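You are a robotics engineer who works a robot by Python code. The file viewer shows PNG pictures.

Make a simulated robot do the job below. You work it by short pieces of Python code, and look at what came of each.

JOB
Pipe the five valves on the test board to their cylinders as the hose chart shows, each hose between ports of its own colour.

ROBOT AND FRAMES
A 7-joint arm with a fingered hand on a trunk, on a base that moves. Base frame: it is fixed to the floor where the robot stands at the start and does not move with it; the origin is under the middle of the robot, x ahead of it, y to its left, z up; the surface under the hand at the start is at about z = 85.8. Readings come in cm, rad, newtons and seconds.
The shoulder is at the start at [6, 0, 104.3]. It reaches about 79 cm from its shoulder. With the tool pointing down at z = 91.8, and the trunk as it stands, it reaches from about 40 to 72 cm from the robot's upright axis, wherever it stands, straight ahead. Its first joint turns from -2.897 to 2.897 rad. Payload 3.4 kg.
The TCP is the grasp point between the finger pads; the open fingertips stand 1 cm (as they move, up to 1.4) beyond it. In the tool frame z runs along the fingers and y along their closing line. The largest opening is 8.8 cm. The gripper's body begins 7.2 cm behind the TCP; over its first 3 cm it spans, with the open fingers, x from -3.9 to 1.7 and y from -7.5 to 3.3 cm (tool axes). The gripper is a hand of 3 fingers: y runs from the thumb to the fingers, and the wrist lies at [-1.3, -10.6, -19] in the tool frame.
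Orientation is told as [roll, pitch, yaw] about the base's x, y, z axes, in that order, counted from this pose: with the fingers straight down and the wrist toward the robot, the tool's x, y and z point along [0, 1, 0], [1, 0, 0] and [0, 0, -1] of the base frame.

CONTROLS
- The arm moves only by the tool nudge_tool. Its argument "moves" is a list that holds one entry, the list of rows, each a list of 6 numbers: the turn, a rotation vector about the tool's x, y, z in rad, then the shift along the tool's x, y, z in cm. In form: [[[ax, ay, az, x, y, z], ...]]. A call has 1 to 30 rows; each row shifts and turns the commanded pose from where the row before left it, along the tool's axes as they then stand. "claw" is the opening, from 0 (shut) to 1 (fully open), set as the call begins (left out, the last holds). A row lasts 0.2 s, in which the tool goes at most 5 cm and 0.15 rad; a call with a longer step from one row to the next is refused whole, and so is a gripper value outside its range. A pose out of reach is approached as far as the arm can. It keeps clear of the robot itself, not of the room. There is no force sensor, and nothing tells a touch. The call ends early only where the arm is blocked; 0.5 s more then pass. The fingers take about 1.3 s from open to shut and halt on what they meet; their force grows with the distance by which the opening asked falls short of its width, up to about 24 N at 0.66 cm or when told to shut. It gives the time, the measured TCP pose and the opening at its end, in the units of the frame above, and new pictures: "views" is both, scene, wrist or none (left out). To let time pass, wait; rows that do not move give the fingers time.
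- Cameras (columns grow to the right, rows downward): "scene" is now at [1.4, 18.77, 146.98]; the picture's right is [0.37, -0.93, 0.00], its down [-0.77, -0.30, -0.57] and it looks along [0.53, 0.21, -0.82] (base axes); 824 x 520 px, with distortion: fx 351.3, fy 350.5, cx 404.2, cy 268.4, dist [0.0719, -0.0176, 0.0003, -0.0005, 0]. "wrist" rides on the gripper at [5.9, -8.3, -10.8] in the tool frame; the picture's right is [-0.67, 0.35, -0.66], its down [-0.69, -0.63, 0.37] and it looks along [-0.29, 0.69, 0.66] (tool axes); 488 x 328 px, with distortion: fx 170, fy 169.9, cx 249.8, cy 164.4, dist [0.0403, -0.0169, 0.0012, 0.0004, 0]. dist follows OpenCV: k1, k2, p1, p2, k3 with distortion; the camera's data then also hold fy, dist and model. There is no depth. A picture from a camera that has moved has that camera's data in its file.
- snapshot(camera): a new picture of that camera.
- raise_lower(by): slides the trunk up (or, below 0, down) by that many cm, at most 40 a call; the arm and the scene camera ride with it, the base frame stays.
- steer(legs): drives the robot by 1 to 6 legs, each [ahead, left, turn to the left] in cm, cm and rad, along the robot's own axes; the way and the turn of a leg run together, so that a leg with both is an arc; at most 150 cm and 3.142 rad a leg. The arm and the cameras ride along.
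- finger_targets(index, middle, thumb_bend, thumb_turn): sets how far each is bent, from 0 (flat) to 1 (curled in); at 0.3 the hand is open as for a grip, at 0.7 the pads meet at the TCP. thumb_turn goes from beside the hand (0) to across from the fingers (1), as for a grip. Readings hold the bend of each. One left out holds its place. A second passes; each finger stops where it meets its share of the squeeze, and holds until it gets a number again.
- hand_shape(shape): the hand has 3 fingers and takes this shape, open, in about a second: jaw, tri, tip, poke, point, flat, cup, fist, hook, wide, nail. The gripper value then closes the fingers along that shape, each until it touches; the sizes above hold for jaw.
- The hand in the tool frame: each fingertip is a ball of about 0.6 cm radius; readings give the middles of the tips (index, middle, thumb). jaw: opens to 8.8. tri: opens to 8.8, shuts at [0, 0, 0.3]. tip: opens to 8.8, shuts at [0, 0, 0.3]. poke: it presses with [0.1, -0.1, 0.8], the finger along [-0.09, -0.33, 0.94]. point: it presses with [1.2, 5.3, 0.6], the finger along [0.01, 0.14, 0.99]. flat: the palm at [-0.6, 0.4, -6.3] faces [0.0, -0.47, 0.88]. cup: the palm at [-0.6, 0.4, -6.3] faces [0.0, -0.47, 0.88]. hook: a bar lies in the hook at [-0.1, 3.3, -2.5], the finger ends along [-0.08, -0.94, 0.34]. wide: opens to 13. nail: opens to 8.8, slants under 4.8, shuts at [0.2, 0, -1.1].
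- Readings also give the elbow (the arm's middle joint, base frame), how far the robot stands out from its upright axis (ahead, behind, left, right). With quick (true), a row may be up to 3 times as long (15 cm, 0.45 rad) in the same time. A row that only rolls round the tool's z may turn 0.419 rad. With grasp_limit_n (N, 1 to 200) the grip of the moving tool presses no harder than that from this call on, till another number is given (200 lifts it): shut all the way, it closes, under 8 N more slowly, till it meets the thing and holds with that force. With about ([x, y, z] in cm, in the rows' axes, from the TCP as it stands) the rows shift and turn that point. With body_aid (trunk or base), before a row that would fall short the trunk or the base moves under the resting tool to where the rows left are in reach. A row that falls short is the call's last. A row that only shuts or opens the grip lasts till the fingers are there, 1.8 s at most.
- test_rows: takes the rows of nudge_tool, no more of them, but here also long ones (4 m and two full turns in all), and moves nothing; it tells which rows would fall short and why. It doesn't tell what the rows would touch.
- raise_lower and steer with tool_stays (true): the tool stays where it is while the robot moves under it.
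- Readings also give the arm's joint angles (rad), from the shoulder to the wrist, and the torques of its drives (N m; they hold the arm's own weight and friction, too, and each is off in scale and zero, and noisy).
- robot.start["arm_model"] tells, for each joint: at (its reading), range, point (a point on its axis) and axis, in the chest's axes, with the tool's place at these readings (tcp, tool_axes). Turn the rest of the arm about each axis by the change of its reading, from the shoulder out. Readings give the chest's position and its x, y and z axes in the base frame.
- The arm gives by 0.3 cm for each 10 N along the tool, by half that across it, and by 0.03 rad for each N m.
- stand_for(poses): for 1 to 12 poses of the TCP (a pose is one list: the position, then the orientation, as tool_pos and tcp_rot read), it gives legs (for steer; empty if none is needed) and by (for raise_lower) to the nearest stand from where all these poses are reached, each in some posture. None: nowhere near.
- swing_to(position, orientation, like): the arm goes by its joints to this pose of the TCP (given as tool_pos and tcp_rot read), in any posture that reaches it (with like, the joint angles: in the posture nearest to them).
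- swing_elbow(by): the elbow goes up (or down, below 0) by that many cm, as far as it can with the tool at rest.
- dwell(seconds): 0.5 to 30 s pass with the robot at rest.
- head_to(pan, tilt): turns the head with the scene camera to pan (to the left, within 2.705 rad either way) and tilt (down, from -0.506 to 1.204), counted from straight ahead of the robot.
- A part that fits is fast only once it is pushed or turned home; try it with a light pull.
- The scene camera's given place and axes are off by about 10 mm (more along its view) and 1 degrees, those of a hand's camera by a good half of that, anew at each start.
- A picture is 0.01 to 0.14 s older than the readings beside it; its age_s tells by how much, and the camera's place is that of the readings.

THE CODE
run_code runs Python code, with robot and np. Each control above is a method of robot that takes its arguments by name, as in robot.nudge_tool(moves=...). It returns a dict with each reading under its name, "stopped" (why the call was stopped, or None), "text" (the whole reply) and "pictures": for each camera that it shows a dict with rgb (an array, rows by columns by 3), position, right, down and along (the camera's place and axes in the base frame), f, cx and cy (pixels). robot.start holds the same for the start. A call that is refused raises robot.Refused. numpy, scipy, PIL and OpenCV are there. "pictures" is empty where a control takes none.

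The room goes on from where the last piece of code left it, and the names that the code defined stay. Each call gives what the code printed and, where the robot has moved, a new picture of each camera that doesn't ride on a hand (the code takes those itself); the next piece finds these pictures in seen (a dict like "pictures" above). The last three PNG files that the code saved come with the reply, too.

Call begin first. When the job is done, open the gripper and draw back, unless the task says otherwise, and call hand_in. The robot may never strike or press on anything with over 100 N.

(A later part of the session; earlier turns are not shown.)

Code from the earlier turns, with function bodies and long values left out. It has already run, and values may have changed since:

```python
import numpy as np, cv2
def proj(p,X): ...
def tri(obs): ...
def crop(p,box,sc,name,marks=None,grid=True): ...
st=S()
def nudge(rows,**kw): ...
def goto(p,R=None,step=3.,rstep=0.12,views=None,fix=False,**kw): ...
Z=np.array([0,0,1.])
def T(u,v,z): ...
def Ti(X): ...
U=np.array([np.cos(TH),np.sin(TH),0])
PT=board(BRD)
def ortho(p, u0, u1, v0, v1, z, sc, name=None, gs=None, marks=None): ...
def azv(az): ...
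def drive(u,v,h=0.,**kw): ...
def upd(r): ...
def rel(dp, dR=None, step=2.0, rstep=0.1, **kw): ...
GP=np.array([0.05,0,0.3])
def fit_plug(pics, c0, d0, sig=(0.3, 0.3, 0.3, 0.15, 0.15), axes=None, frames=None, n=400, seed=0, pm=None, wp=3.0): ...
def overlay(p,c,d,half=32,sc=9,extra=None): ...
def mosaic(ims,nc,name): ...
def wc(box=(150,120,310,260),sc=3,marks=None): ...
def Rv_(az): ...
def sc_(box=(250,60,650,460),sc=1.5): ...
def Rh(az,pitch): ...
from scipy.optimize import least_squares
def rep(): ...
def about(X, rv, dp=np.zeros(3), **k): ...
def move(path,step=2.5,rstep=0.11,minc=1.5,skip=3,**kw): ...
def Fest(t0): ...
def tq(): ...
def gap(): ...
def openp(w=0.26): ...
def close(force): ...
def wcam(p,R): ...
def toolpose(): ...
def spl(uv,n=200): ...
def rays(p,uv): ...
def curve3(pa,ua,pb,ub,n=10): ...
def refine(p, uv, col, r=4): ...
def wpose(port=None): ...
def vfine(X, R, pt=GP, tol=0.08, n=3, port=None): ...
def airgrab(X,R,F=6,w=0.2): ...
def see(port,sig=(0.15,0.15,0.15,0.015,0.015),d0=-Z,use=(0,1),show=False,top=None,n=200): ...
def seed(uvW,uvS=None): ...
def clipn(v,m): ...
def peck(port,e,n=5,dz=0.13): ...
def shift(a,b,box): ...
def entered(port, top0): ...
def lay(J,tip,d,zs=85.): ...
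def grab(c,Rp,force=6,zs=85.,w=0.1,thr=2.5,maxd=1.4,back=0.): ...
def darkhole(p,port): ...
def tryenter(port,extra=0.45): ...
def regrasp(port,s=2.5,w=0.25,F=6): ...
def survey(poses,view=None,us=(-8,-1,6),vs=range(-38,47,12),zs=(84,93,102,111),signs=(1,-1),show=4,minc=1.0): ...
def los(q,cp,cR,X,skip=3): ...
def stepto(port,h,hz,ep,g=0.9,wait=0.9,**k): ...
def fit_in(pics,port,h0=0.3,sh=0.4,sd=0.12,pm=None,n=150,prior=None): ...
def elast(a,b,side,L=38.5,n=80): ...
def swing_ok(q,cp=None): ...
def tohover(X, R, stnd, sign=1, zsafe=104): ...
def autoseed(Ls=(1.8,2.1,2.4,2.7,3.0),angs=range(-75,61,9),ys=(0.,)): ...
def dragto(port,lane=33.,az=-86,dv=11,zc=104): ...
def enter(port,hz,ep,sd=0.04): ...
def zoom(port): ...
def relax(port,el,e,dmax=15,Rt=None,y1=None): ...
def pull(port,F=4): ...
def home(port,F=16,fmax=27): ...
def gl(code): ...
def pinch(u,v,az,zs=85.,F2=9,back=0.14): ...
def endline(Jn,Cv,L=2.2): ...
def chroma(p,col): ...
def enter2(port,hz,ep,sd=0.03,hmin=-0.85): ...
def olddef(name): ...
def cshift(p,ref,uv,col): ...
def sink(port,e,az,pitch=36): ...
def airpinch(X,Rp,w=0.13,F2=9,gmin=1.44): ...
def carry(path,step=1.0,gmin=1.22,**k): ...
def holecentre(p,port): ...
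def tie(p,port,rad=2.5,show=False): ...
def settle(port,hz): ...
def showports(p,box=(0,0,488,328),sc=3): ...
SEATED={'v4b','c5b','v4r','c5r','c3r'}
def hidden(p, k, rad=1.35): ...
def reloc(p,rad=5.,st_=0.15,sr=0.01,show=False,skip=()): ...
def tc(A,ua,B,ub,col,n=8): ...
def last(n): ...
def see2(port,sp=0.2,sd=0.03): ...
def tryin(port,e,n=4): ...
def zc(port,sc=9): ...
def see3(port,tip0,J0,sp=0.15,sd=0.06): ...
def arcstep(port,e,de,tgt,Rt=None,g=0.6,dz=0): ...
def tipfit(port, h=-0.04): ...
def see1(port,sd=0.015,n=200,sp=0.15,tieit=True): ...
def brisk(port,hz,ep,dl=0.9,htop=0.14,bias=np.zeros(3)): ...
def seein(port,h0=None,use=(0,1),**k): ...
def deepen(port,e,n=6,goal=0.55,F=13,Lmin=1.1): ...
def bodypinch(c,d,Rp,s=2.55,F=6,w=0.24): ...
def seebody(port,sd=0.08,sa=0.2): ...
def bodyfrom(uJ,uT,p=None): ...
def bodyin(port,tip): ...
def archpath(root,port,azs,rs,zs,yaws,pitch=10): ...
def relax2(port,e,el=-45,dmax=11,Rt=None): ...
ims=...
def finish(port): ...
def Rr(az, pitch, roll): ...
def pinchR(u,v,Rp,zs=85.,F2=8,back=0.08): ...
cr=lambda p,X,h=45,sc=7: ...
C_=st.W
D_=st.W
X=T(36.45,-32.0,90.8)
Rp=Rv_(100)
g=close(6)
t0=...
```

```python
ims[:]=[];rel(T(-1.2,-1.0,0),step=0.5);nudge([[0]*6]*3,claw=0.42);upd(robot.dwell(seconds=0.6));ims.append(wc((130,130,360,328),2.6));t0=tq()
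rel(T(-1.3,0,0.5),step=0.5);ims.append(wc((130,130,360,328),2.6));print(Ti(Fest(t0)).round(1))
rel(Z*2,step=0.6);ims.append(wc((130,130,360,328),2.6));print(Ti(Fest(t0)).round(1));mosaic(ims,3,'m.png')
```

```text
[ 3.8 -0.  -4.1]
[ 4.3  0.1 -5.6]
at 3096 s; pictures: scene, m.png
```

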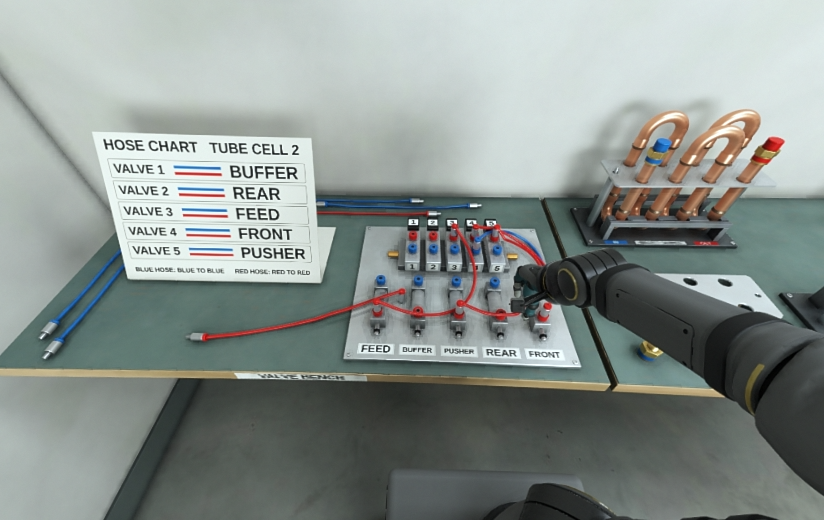

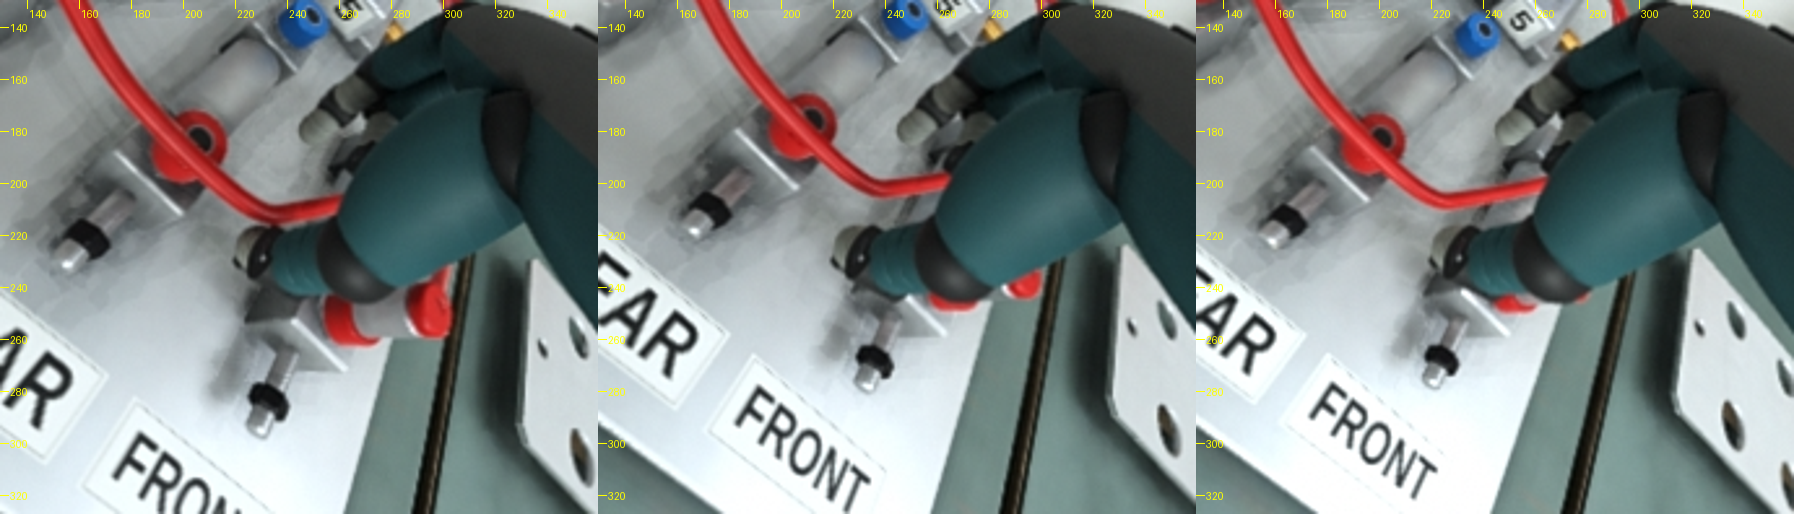

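```python
ims[:]=[];rel(Z*2,step=0.8);openp(0.05);move([(T(39.5,-32.3,95),Rv_(90))],minc=-3);vfine(T(39.6,-32.0,90.5),Rv_(90),n=2,tol=0.2)
for k in range(2):
    rel(-U*2.5,step=0.6);wpose();ims.append(crop(st.W,(130,130,360,328),2.6,None))
rel(-Z*0.8,step=0.4);rel(U*3.8,step=0.5);ims.append(wc((130,130,360,328),2.6));rel(Z*5,step=1);wpose();ims.append(crop(st.W,(130,130,360,328),2.6,None));mosaic(ims,2,'m.png')
```

```text
at 3112 s; pictures: scene, m.png
```

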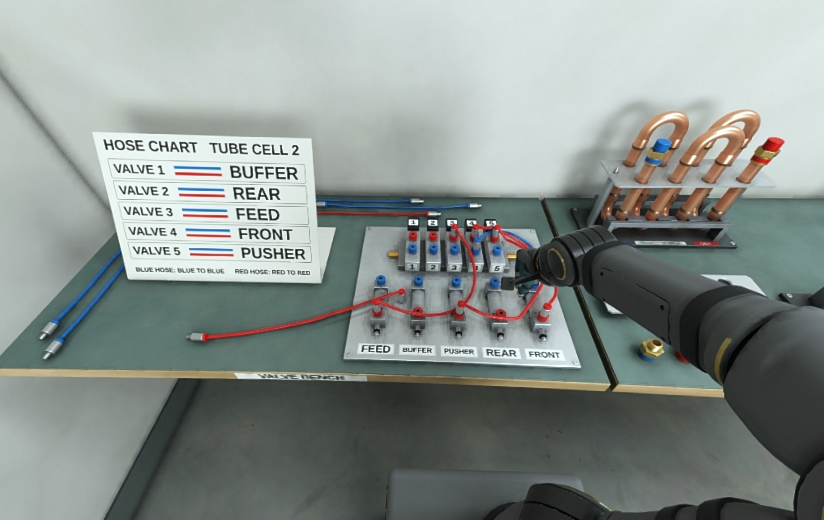

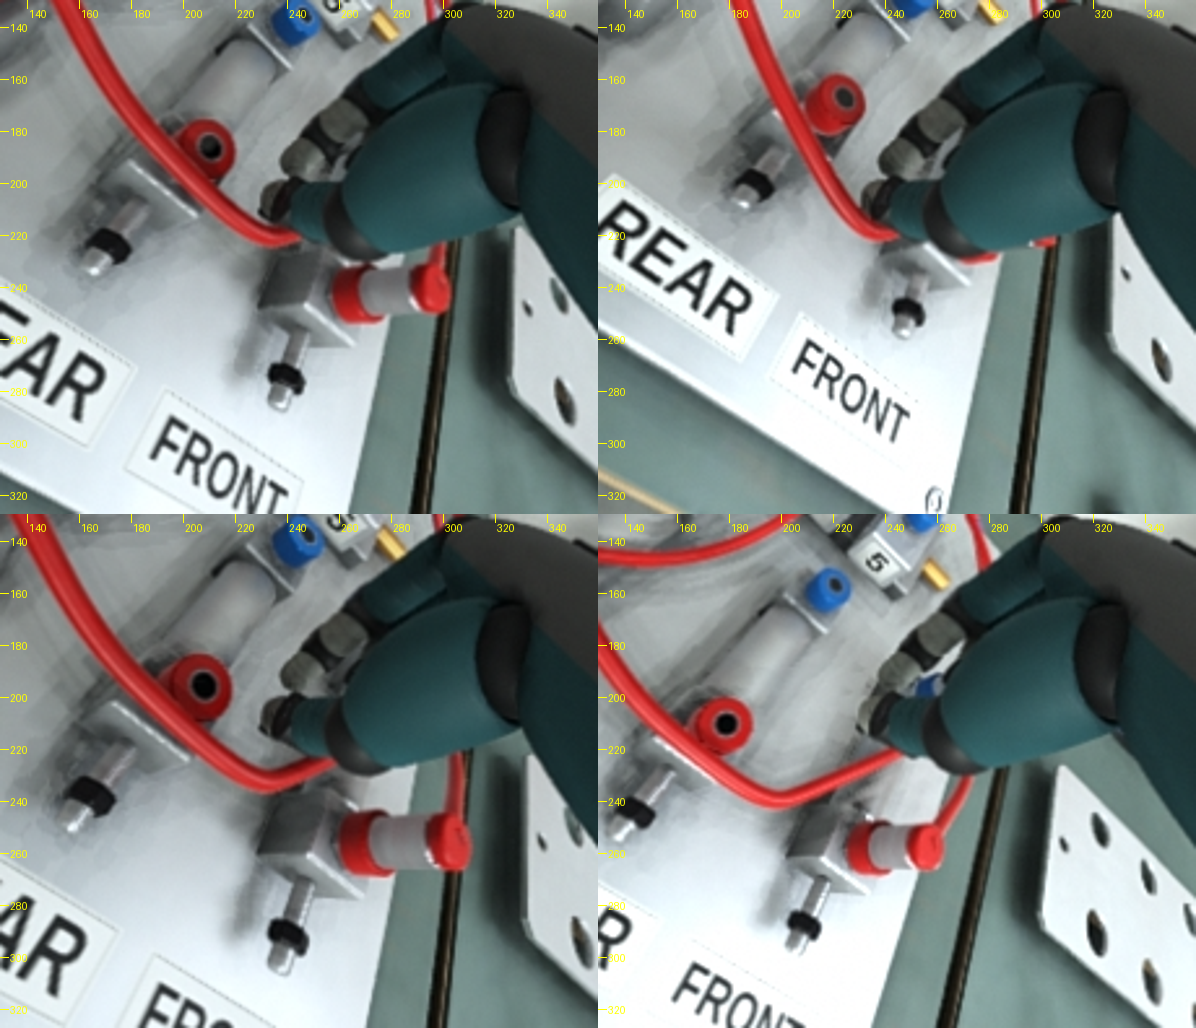

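```python
move([(T(40,-25,100),Rv_(90)),(T(43.5,-11,97),Rv_(90)),(T(43.5,-11,94.5),Rv_(90))],minc=-1);wpose();A=st.W;print(list(A.get('m',[])),st.q.round(2))
move([(T(42,-15,94.5),Rv_(90))],minc=-2);wpose();B=st.W;print(list(B.get('m',[])))
X=T(41.4,-10.2,88);mosaic([cr(A,X,35,10),cr(B,X,35,10)],2,'m.png')
```

```text
['c1b', 'c3b', 'c2r', 'v1b', 'v1r'] [-1.12  0.19 -0.75  1.92 -0.26  0.51  0.63]
['c1b', 'c2b', 'c4b', 'c2r', 'v1b', 'v2b', 'v1r', 'v2r']
at 3116 s; pictures: scene, m.png
```

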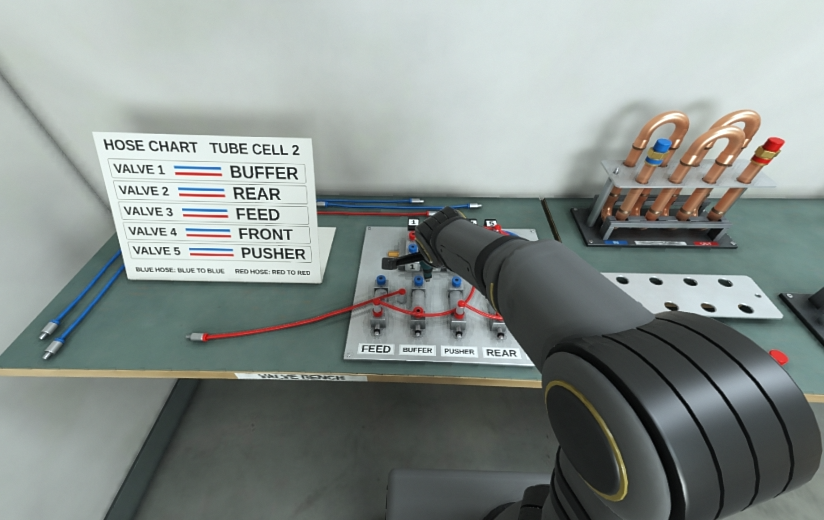

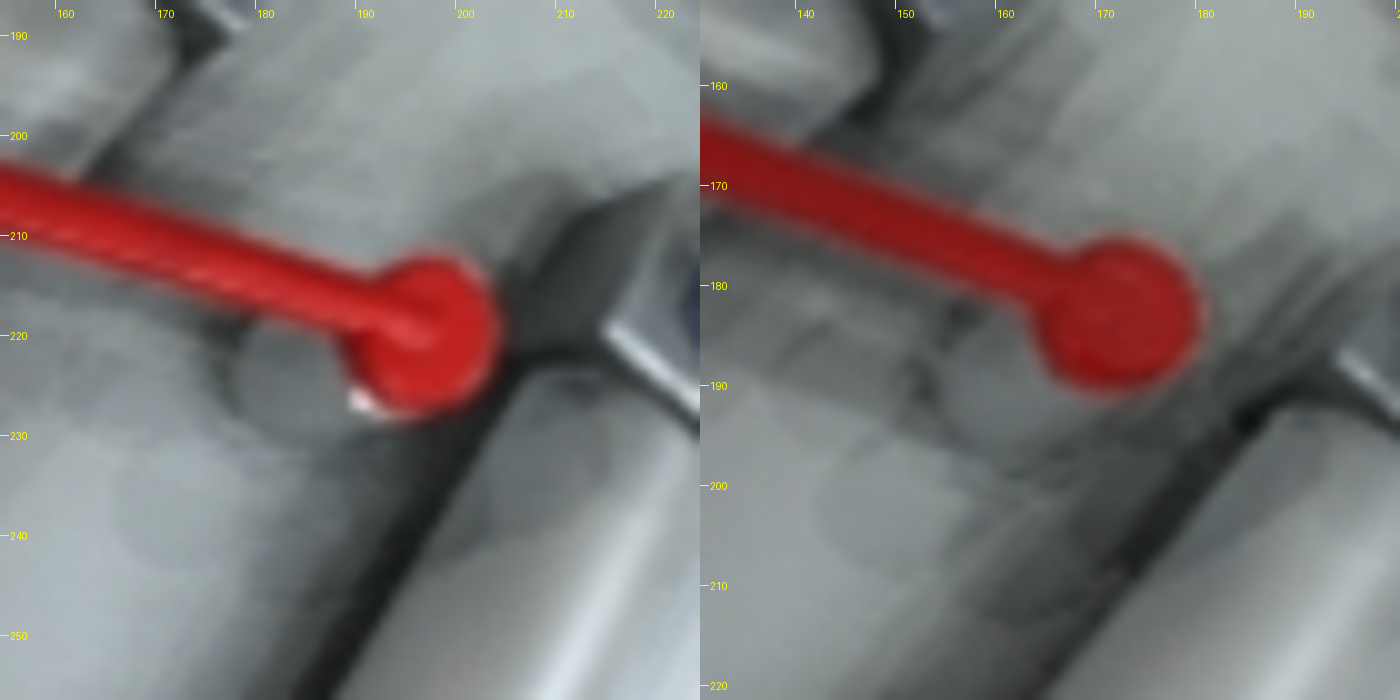

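```python
def standfit(obs,zt=85.8):
    def pose(x):
        d=T(x[3],x[4],-1);d/=np.linalg.norm(d);return x[:3],d
    def f(x):
        J,d=pose(x);return np.r_[np.concatenate([np.r_[(proj(p,J)-a)/0.4,(proj(p,J+2.67*d)-b)/0.7] for p,a,b in obs]),((J+3.87*d)[2]-zt)/0.1]
    J0=tri([(p,a) for p,a,b in obs])[0];r=least_squares(f,np.r_[J0,0,0]);J,d=pose(r.x);print('J',Ti(J).round(2),'d',Ti(d).round(2),'res',r.fun.round(1));return J,d
Jn,d0=standfit([(A,(197.3,219.5),(184.8,224)),(B,(172.8,182.8),(162,190.3))]);ims[:]=[overlay(A,Jn+1.57*d0,d0,28,8)]
ok=bodypinch(Jn+d0*1.57,d0,Rv_(92),s=2.6,w=0.22);print(ok)
if ok: rel(Z*1,step=0.4);print(gap());nudge([[0]*6]*2,claw=0.,grasp_limit_n=10);rel(Z*3,step=0.6);print(gap(),st.r['fingertips']);ims.append(wc((190,160,280,230),6.4));st.bd=Rv_(92).T@d0;st.bs=2.6
mosaic(ims,4,'m.png')
```

```text
J [ 41.41 -10.2   89.62] d [-0.03  0.04 -1.  ] res [ 0.1  0.8 -0.2 -0.   0.  -0.8  0.1  0.  -0.5]
err [-0.08  0.02  0.01] ['c1b', 'c3b', 'c2r']
gap 2.19 [[0.01, 1.07, 0.3], [-0.7, -0.27, -4.71], [-0.07, -1.12, 0.35]]
True
2.1900000000000004
2.1 [[0.01, 1.07, 0.3], [-0.65, -0.28, -4.88], [-0.04, -1.03, 0.18]]
at 3128 s; pictures: scene, m.png
```

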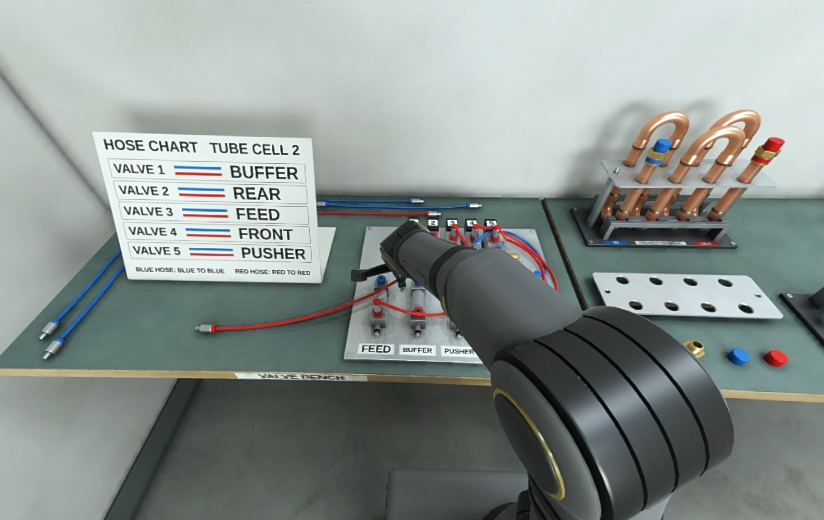

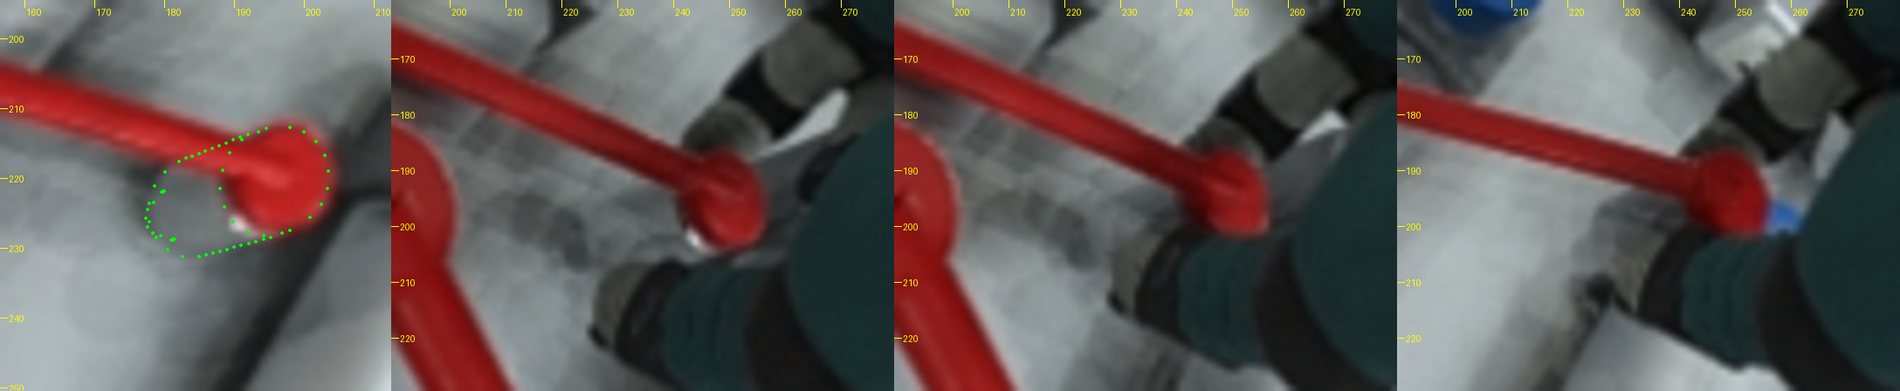

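```python
port='c4r';st.tb.pop(port,None)
ok=carry([(T(41.4,-11,97.5),Rv_(92)),(T(41,-21,99),Rv_(92)),(T(39.5,-29,98.5),Rv_(92)),(PT[port]+Z*4.7+T(0.8,-0.8,0),Rv_(92))],gmin=1.7,minc=-3);upd(robot.dwell(seconds=0.5))
wpose(port);print(list(st.W.get('m',[])),holecentre(st.W,port));mosaic([crop(st.W,(195,170,275,230),12,None,proj(st.W,PT[port])),sc_((150,220,600,400),2)],2,'m.png')
```

```text
2.10 2.10 2.09 2.09 
['c2b', 'c3b', 'c4b', 'c2r', 'v1b', 'v2b', 'v3b', 'v5b', 'v1r', 'v2r'] (array([-0.362,  0.171]), np.float64(0.20893704891204834))
at 3137 s; pictures: scene, m.png
```

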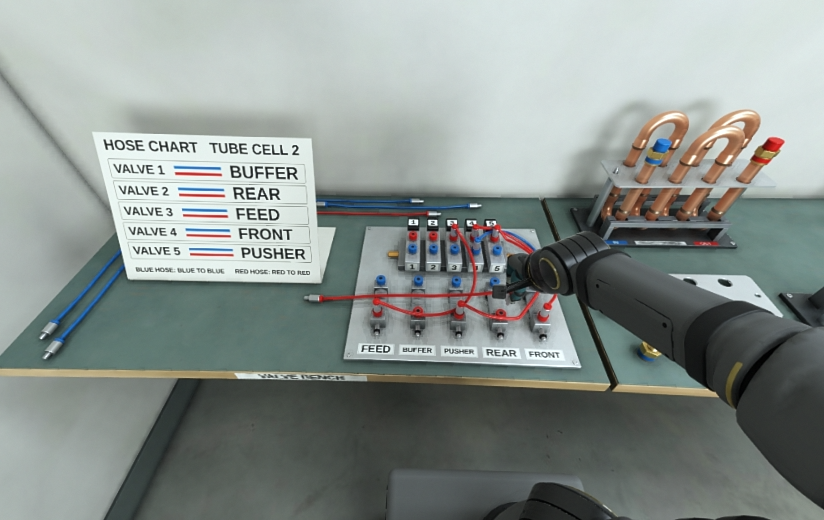

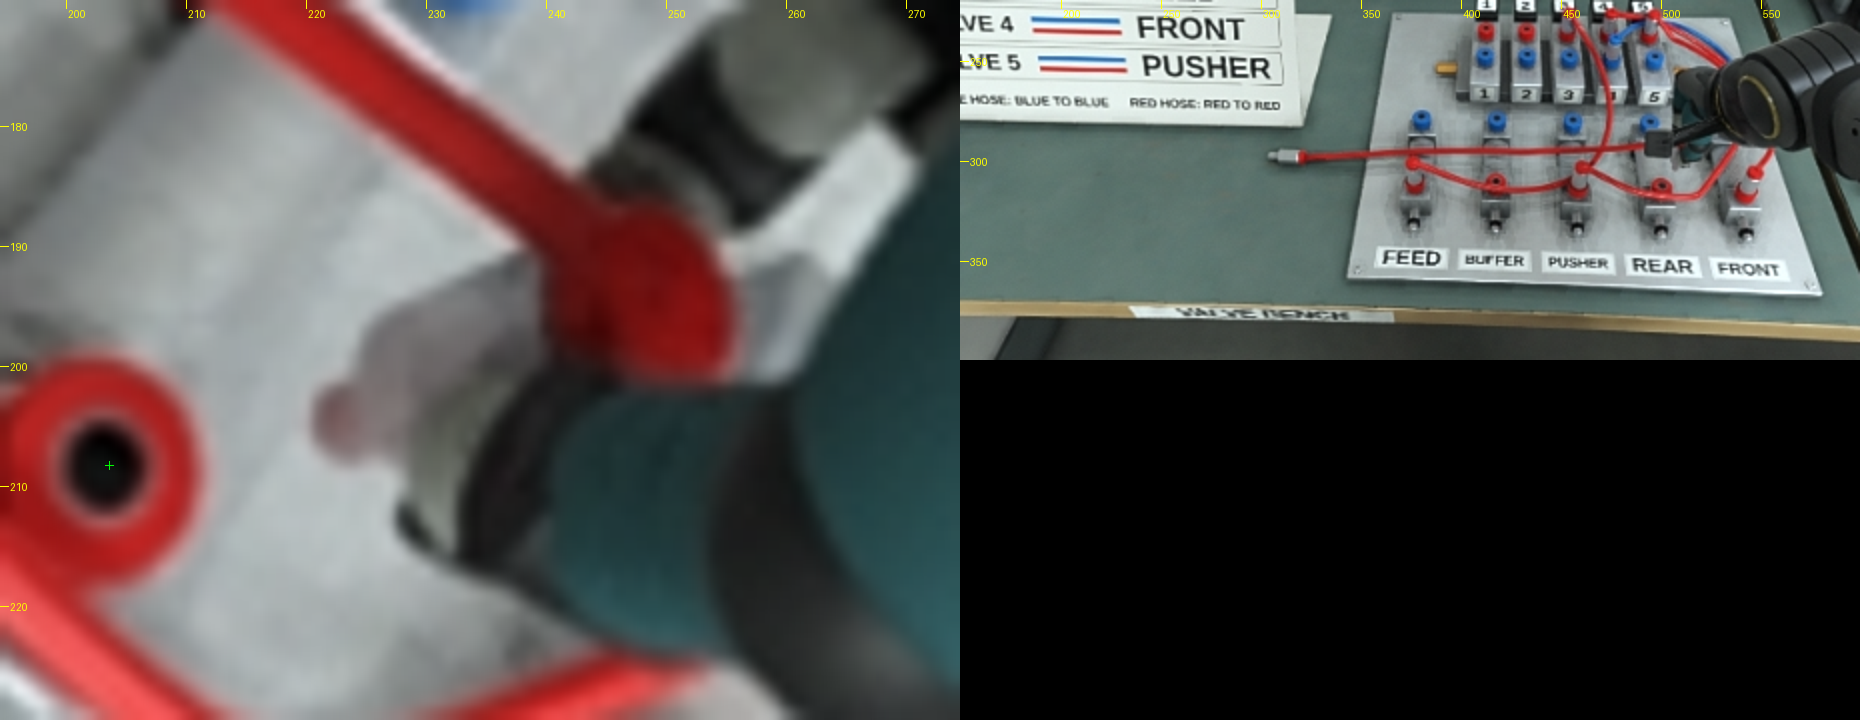

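```python
def bodygo(port,uJ,uT):
    tip,d=bodyfrom(uJ,uT);c,d,sc=fit_plug([st.W],tip-2.3*d,d,(0.05,0.05,0.05,0.025,0.025),n=200,wp=3.);tip=c+2.3*d;print(Ti(tip-PT[port]).round(2),Ti(d).round(2),'%.1f'%sc);im=overlay(st.W,c,d,32,4.7,[PT[port]])
    tt=st.tR.T@(tip-st.tp)
    if np.hypot(d[0],d[1])>0.06: about(st.fp+st.fR@GP,np.cross(d,-Z),step=0.3,rstep=0.04);wpose(port)
    bodyin(port,st.tp+st.tR@tt);mosaic([im]+ims,4,'m.png')
st.tb[port]=np.array([-0.35,0.15]);wpose(port);bodygo(port,(249.7,194.5),(223.2,204.7))
```

```text
tip [ 0.76 -0.94  1.74] d [-0.01  0.01 -1.  ] x [ 0.03 -0.02  0.   -0.    2.64] res [-0. -0. -0. -0.]
[ 0.71 -0.94  1.71] [-0.02  0.01 -1.  ] 6.2
weak tie 4.3 weak tie 4.5 [ 0.14 -0.09  0.02] [-0.9 -0.3  0.8] 2.09
[ 0.19 -0.08 -0.15] [ 1.1 -0.1 -0.6] 2.09
[ 0.16 -0.12 -0.16] [-1.6 -0.3  2.5] 2.09
[ 0.13 -0.1  -0.22] [ 0.2 -0.1  4. ] 1.9900000000000002
at 3146 s; pictures: scene, m.png
```

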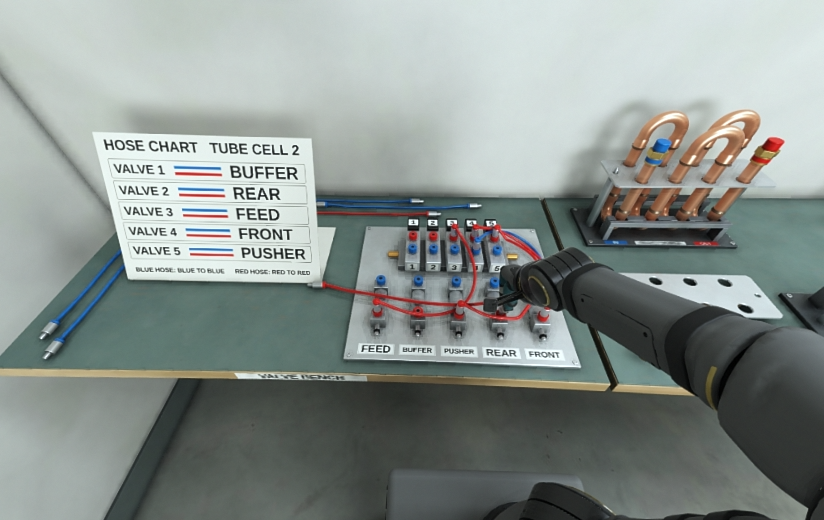

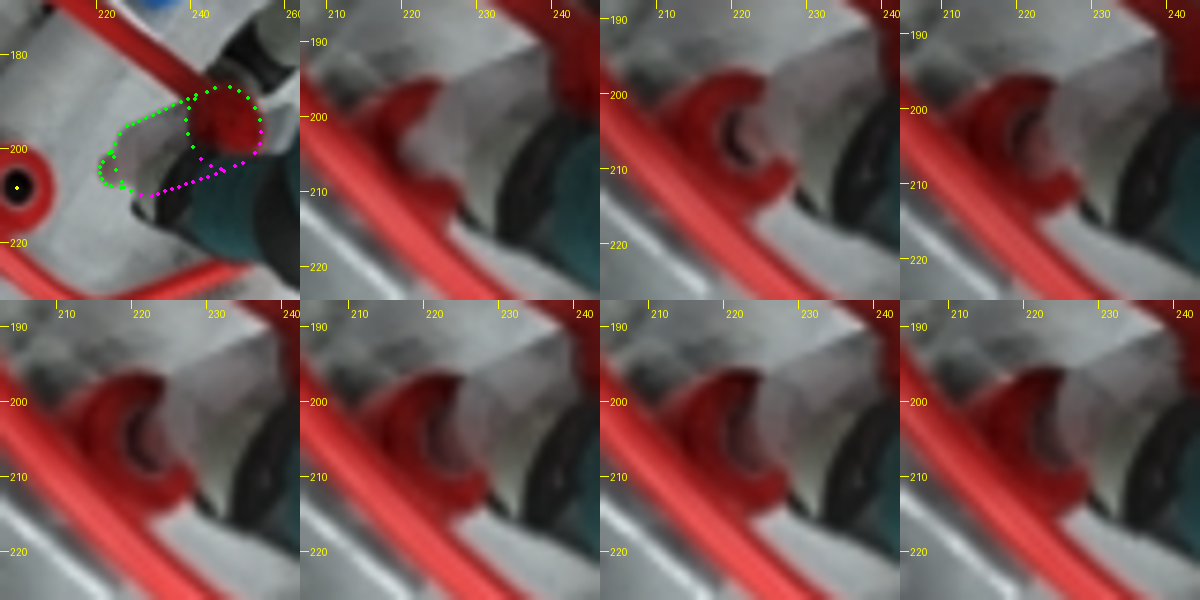

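```python
def bodyfrom_keep(): pass
def repush(port,dxy,lift=0.45,n=5,step=0.17):
    ims[:]=[];wpose(port);z0=st.tp[2];rel(Z*lift,step=0.2);rel(dxy,step=0.1);rel(-Z*0.05);st.t0=tq();wpose(port);ims.append(zc(port,7.5));tt=st.tt
    for k in range(n):
        rel(-Z*step,step=step);wpose(port);f=Fest(st.t0);e=st.tp+st.tR@tt-PT[port];print(Ti(e).round(2),Ti(f).round(1),gap());ims.append(zc(port,7.5))
        if f[2]>6 or e[2]<-0.5: break
    st.h=-e[2];mosaic(ims,6,'m.png')
src=olddef('bodyin')[-1][1].replace("tt=st.tR.T@(tip-st.tp);","tt=st.tR.T@(tip-st.tp);st.tt=tt;");exec(src)
st.tt=st.tR.T@(PT[port]+T(0.13,-0.1,-0.22)-st.tp)
repush(port,T(-0.17,0.12,0))
```

```text
weak tie 4.4 weak tie 4.0 weak tie 4.1 [-0.08  0.15 -0.26] [0.1 0.  1.3] 2.18
weak tie 4.2 [-0.16  0.07 -0.35] [-0.   0.1  3.6] 2.0700000000000003
weak tie 3.9 [-0.08  0.06 -0.48] [-3.3 -0.2  7.3] 2.0700000000000003
at 3150 s; pictures: scene, m.png
```

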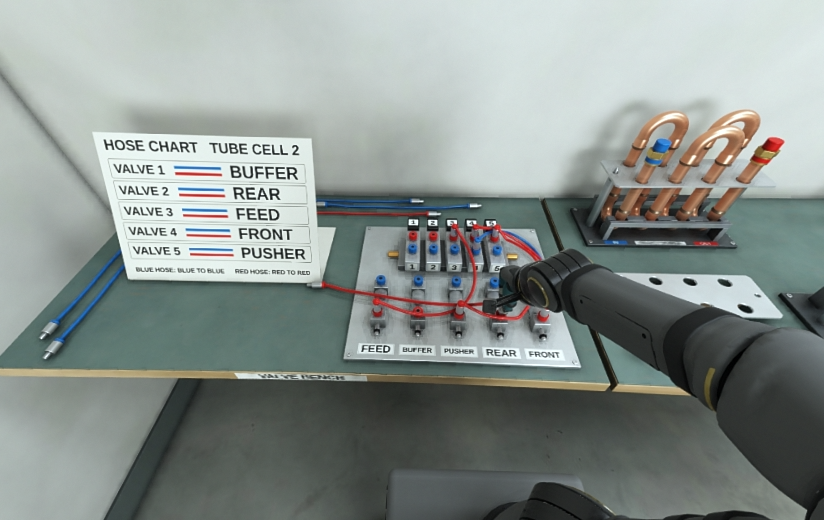

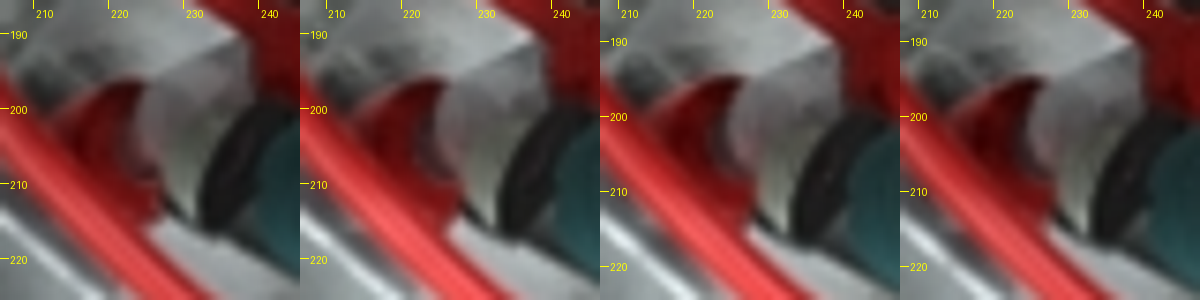

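```python
def homepull(port,h=0.4):
    ims[:]=[];st.held=False;st.Lp=None;st.h=h;home(port);ok=pull(port)
    if ok: SEATED.add(port);rel(Z*7,step=1.5);wpose()
    mosaic(ims,4,'m.png');print(port,ok,len(SEATED));return ok
homepull(port,0.35)
```

```text
weak tie 3.5 weak tie 3.5 weak tie 3.5 weak tie 3.5 weak tie 3.4 weak tie 3.5 weak tie 3.7 weak tie 3.5 weak tie 3.7 weak tie 3.7 weak tie 3.8 [(0.11, 3), (0.19, 6), (0.29, 8), (0.39, 10), (0.76, 7), (0.86, 5), (0.92, 10), (0.98, 15), (1.15, 16), (1.42, 15)] [[0.11, 0.96, 0.35], [-0.65, -0.28, -4.88], [-0.32, -1.13, 0.17]]
weak tie 3.2 weak tie 3.8 weak tie 4.2 pull [-0.6, -1.2, -6.9] gap 2.16
weak tie 3.8 depth 1.33 top off [ 0.07 -0.05] tool top [0.03 0.24 1.24] pinch-J [-0.24  0.01  0.94] gap 3.53 sc 201 dark 0.00
c4r True 9
at 3174 s; pictures: scene, m.png
```

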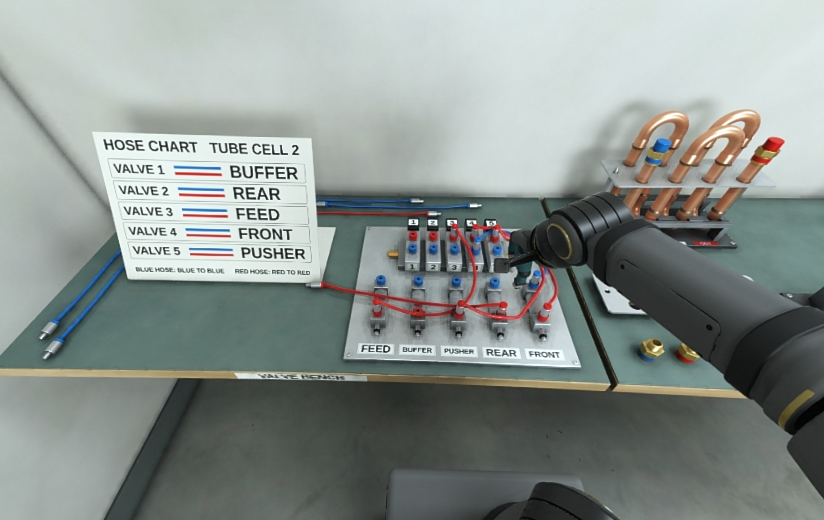

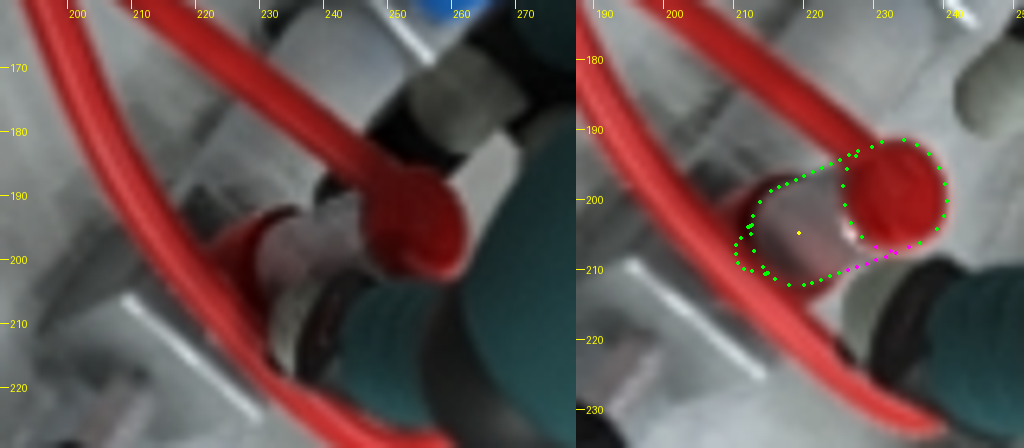

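```python
P2=archpath('c4r','v2r',(75,72,62,48,36),(32,28,24,22,22.5),(96,103,107,107,104),(85,105,118,116,108))
fin=[(PT['v2r']-azv(103)*2.4+Z*7,Rh(103,16)),(PT['v2r']-azv(103)*1.2+Z*1.5,Rh(103,16))]
o=survey([(T(44.5,4.7,86),Rv_(72))]+P2+fin,us=(-8,-3,2,6),vs=(-38,-32,-26),zs=(86,93,100,107),signs=(1,),show=4)
tohover(T(44,4.5,91.5),Rv_(72),o[0][1]);wpose();A=st.W;print(list(st.W.get('m',[])));ortho(st.W,38,50,-3,13,85.7,55,'a.png')
```

```text
1.98 (-3, -26, 86) 1 0.41 0.9 (3.8, 'board', 3) [-0.27  0.36 -0.07  1.23 -0.25  0.9  -0.02] 
    1.98 (2, -32, 86) 1 0.52 0.91 (3.8, 'board', 3) [-0.46  0.24 -0.08  1.4  -0.39  0.91  0.21] 
    1.98 (6, -32, 86) 1 0.52 0.9 (np.float64(3.4323854572232655), 'self') [-0.6   0.09 -0.18  1.59 -0.42  0.9   0.28] 
    1.98 (6, -26, 86) 1 0.62 0.83 (3.8, 'board', 3) [-0.65  0.01 -0.37  1.68 -0.34  0.83  0.11] 
swung [-0.83  0.4  -0.02  1.22 -0.6   1.27  1.24] dq 0.03 (9.4, 'cyl', 0)
base [ -3.38  -26.34   -0.001]
at [44.   4.6 91.5] [-0.83  0.42 -0.01  1.2  -0.6   1.28  1.24]
[]
at 3181 s; pictures: scene, a.png
```

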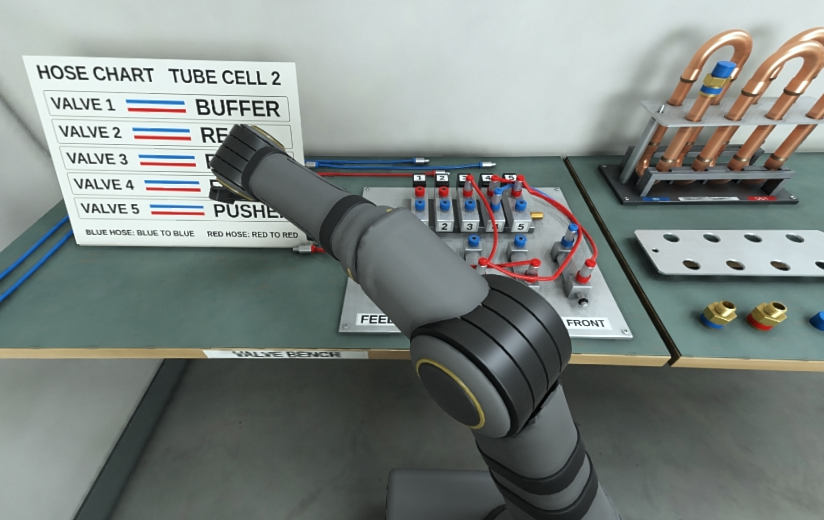

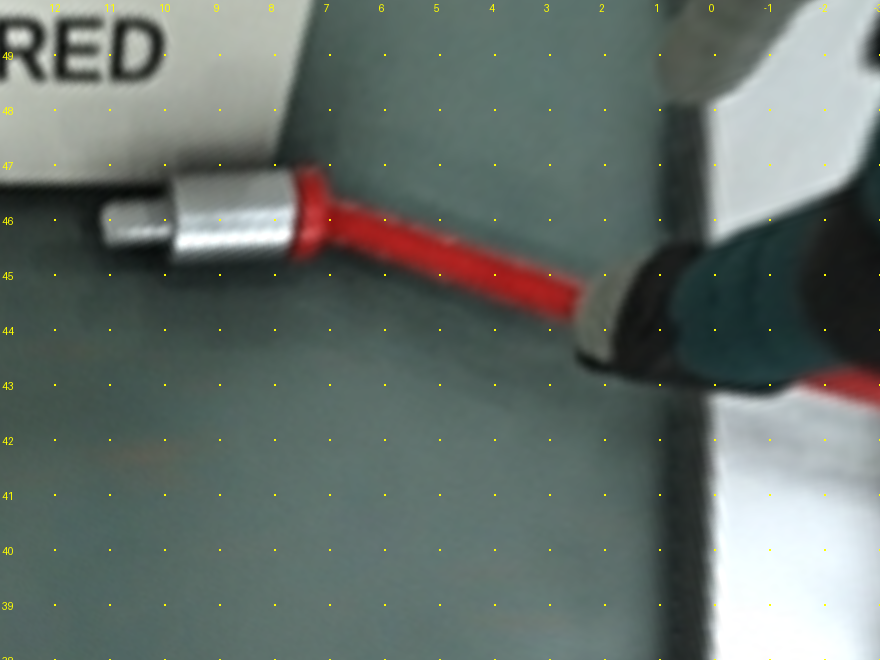

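```python
last('refine')
move([(T(48,2.5,92),Rv_(72))],minc=-1);wpose();B=st.W
X=T(45.3,5.5,86.2);mosaic([cr(A,X,45,8),cr(B,X,45,8)],2,'m.png')
G=np.array([T(45.85,6.6,85.85),T(45.4,5.6,86.1),T(44.95,4.6,86.35),T(44.5,3.6,86.6)])
G2=np.array([T(45.95,6.9,85.8),T(45.4,5.6,86.1),T(44.95,4.6,86.35),T(44.2,2.8,86.8)])
Cv=tc(A,[tuple(x) for x in proj(A,G)],B,[tuple(x) for x in proj(B,G2)],'r',6)
```

```text
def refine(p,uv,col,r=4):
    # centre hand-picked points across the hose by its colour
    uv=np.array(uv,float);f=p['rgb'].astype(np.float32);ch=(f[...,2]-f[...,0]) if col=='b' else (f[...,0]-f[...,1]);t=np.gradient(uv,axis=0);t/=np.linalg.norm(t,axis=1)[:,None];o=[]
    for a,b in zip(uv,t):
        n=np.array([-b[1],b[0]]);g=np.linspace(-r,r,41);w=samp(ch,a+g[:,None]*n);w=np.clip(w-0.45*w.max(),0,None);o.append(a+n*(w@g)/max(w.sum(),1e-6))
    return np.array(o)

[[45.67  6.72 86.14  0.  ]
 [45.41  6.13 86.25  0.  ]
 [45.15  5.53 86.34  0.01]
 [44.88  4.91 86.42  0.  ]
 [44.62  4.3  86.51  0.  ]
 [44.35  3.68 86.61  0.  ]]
at 3182 s; pictures: scene, m.png
```

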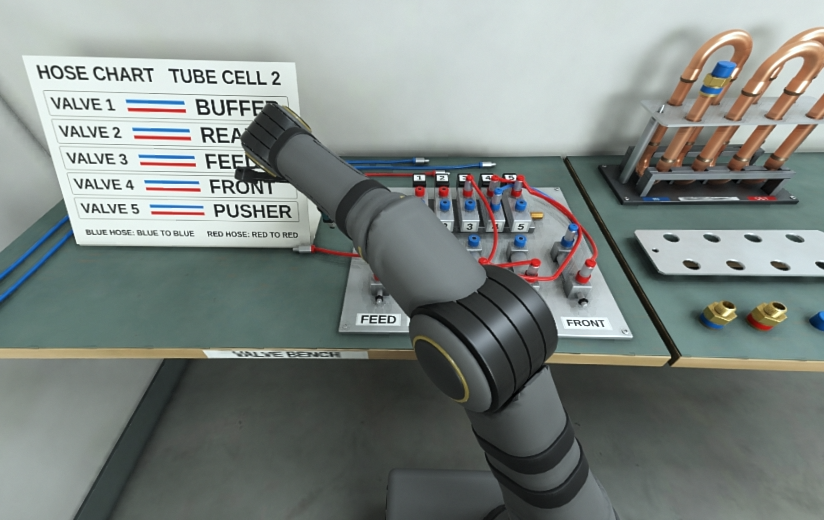

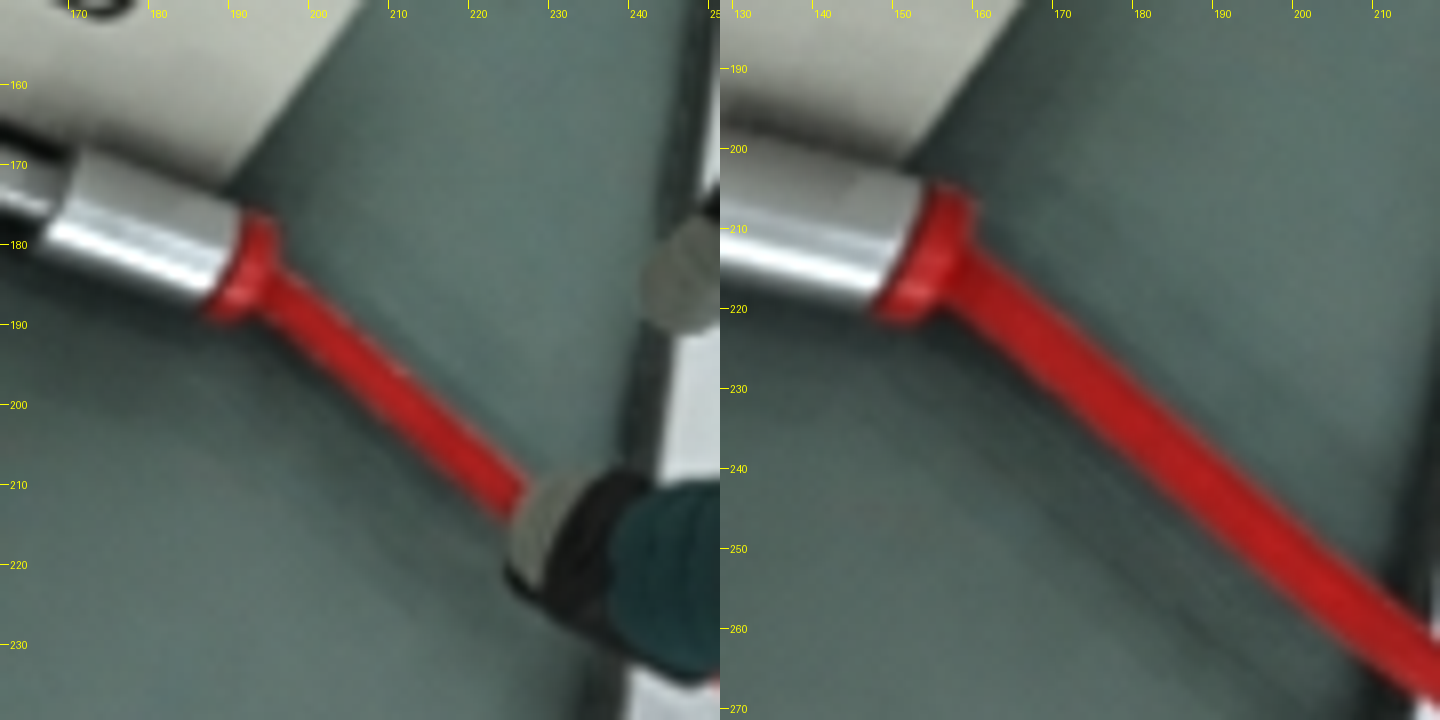

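```python
ok=airpinch(T(44.9,4.95,86.25),Rv_(67),gmin=1.34,F2=8);print(ok,st.r['fingertips'])
if ok:
    ok=carry([(T(44,3.5,92),Rv_(70))]+P2[:3],step=1.0,minc=0.2);ims.append(sc_((200,60,660,380),1.3));ims.append(wc((100,90,400,328),1.95));mosaic(ims,3,'m.png')
```

```text
[-0.1   0.08 -0.03] []
gap 1.37 [[0.15, 0.39, 0.33], [-0.75, -0.29, -4.75], [-0.05, -0.98, 0.37]]
1.53 1.37 1.41
True [[0.07, 0.43, 0.36], [-0.68, -0.19, -4.82], [-0.05, -0.98, 0.37]]
1.47 1.47 1.36 1.36
at 3204 s; pictures: scene, m.png
```

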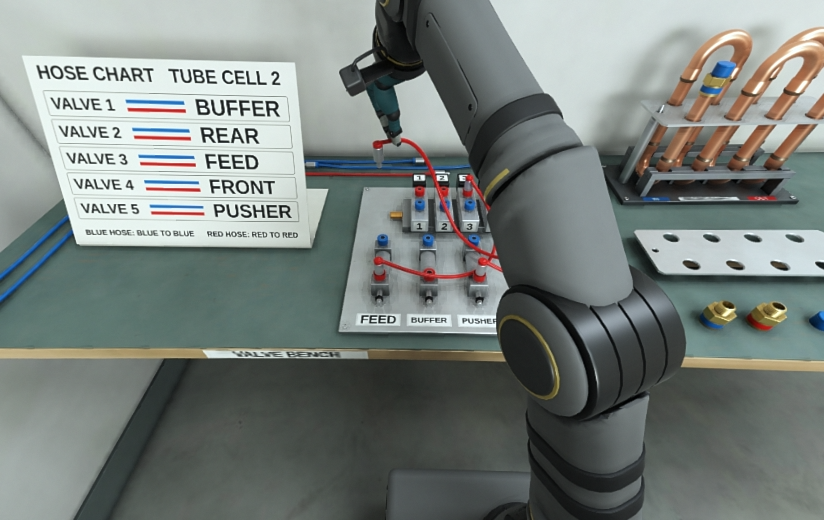

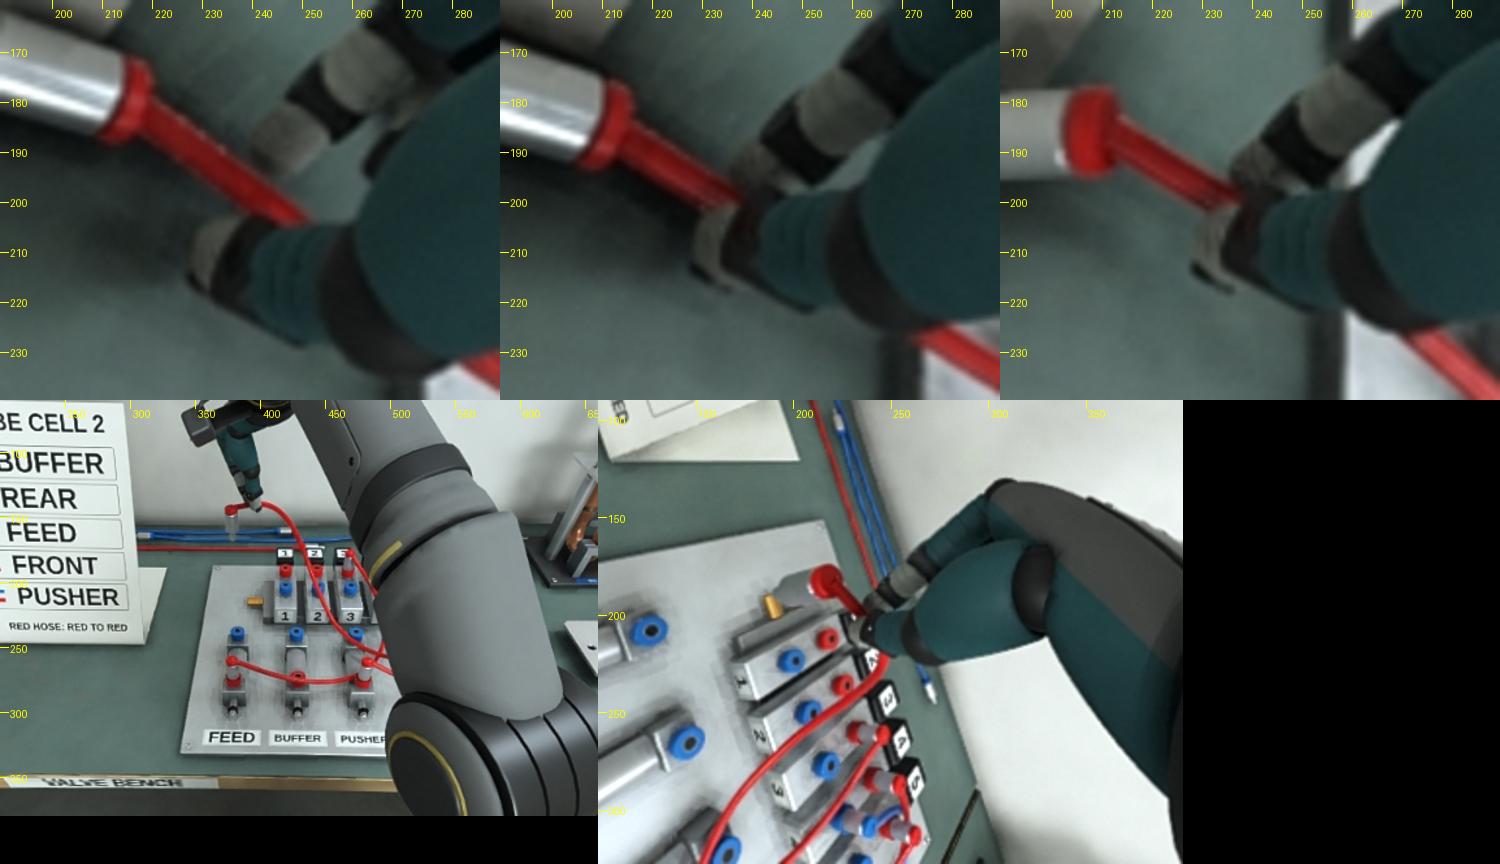

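```python
ims[:]=[]
ok=carry([(T(49,-11,113),Rh(105,10)),(T(53,-22,116),Rh(85,10)),(T(54,-31,114),Rh(65,10))],step=1.2,minc=0.2);ims.append(sc_((300,0,700,340),1.5));ims.append(wc((100,90,400,328),2.1))
if ok: ok=carry([(T(55,-31,107),Rh(75,10)),(T(56,-26,103),Rh(92,12))],step=1.0,minc=0.2);ims.append(sc_((300,0,700,340),1.5));ims.append(wc((100,90,400,328),2.1))
mosaic(ims,2,'m.png')
```

```text
UNREACHABLE at [ 49. -11. 113.] [-0.39  0.61 -0.01  0.15 -0.21  1.72 -0.04] 2.0
Traceback (most recent call last):
  File "code419", line 2, in <module>
    ok=carry([(T(49,-11,113),Rh(105,10)),(T(53,-22,116),Rh(85,10)),(T(54,-31,114),Rh(65,10))],step=1.2,minc=0.2);ims.append(sc_((300,0,700,340),1.5));ims.append(wc((100,90,400,328),2.1))
  File "code293", line 3, in carry
    move([w],step=step,rstep=0.06,**k);g=gap();print('%.2f'%g,end=' ')
    ~~~~^^^^^^^^^^^^^^^^^^^^^^^^^^^^^^
  File "code136", line 2, in move
    if not safe(path,minc,skip): raise RuntimeError('path refused')
                                 ^^^^^^^^^^^^^^^^^^^^^^^^^^^^^^^^^^
RuntimeError: path refused
at 3204 s; pictures: none, as the robot has not moved
```

```python
ims[:]=[];print(Ti(st.p));upd(robot.raise_lower(by=4.0));upd(robot.raise_lower(by=8.0,tool_stays=True));drive(2,-30,tool_stays=True);print(gap(),Ti(st.p))
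ok=carry([(T(49,-11,113),Rh(105,10)),(T(53,-22,116),Rh(85,10)),(T(54,-31,114),Rh(65,10))],step=1.2,minc=0.2);ims.append(sc_((200,60,600,400),1.5));ims.append(wc((100,90,400,328),2.1))
if ok: ok=carry([(T(55,-31,107),Rh(75,10)),(T(56,-26,103),Rh(92,12))],step=1.0,minc=0.2);ims.append(sc_((200,60,600,400),1.5));ims.append(wc((100,90,400,328),2.1))
mosaic(ims,2,'m.png')
```

```text
[ 47.497  -7.881 107.   ]
base [  2.312 -29.971  -0.001]
1.3599999999999999 [ 47.388  -7.724 111.01 ]
1.36 1.36 1.36 
1.36 1.36
at 3224 s; pictures: scene, m.png
```

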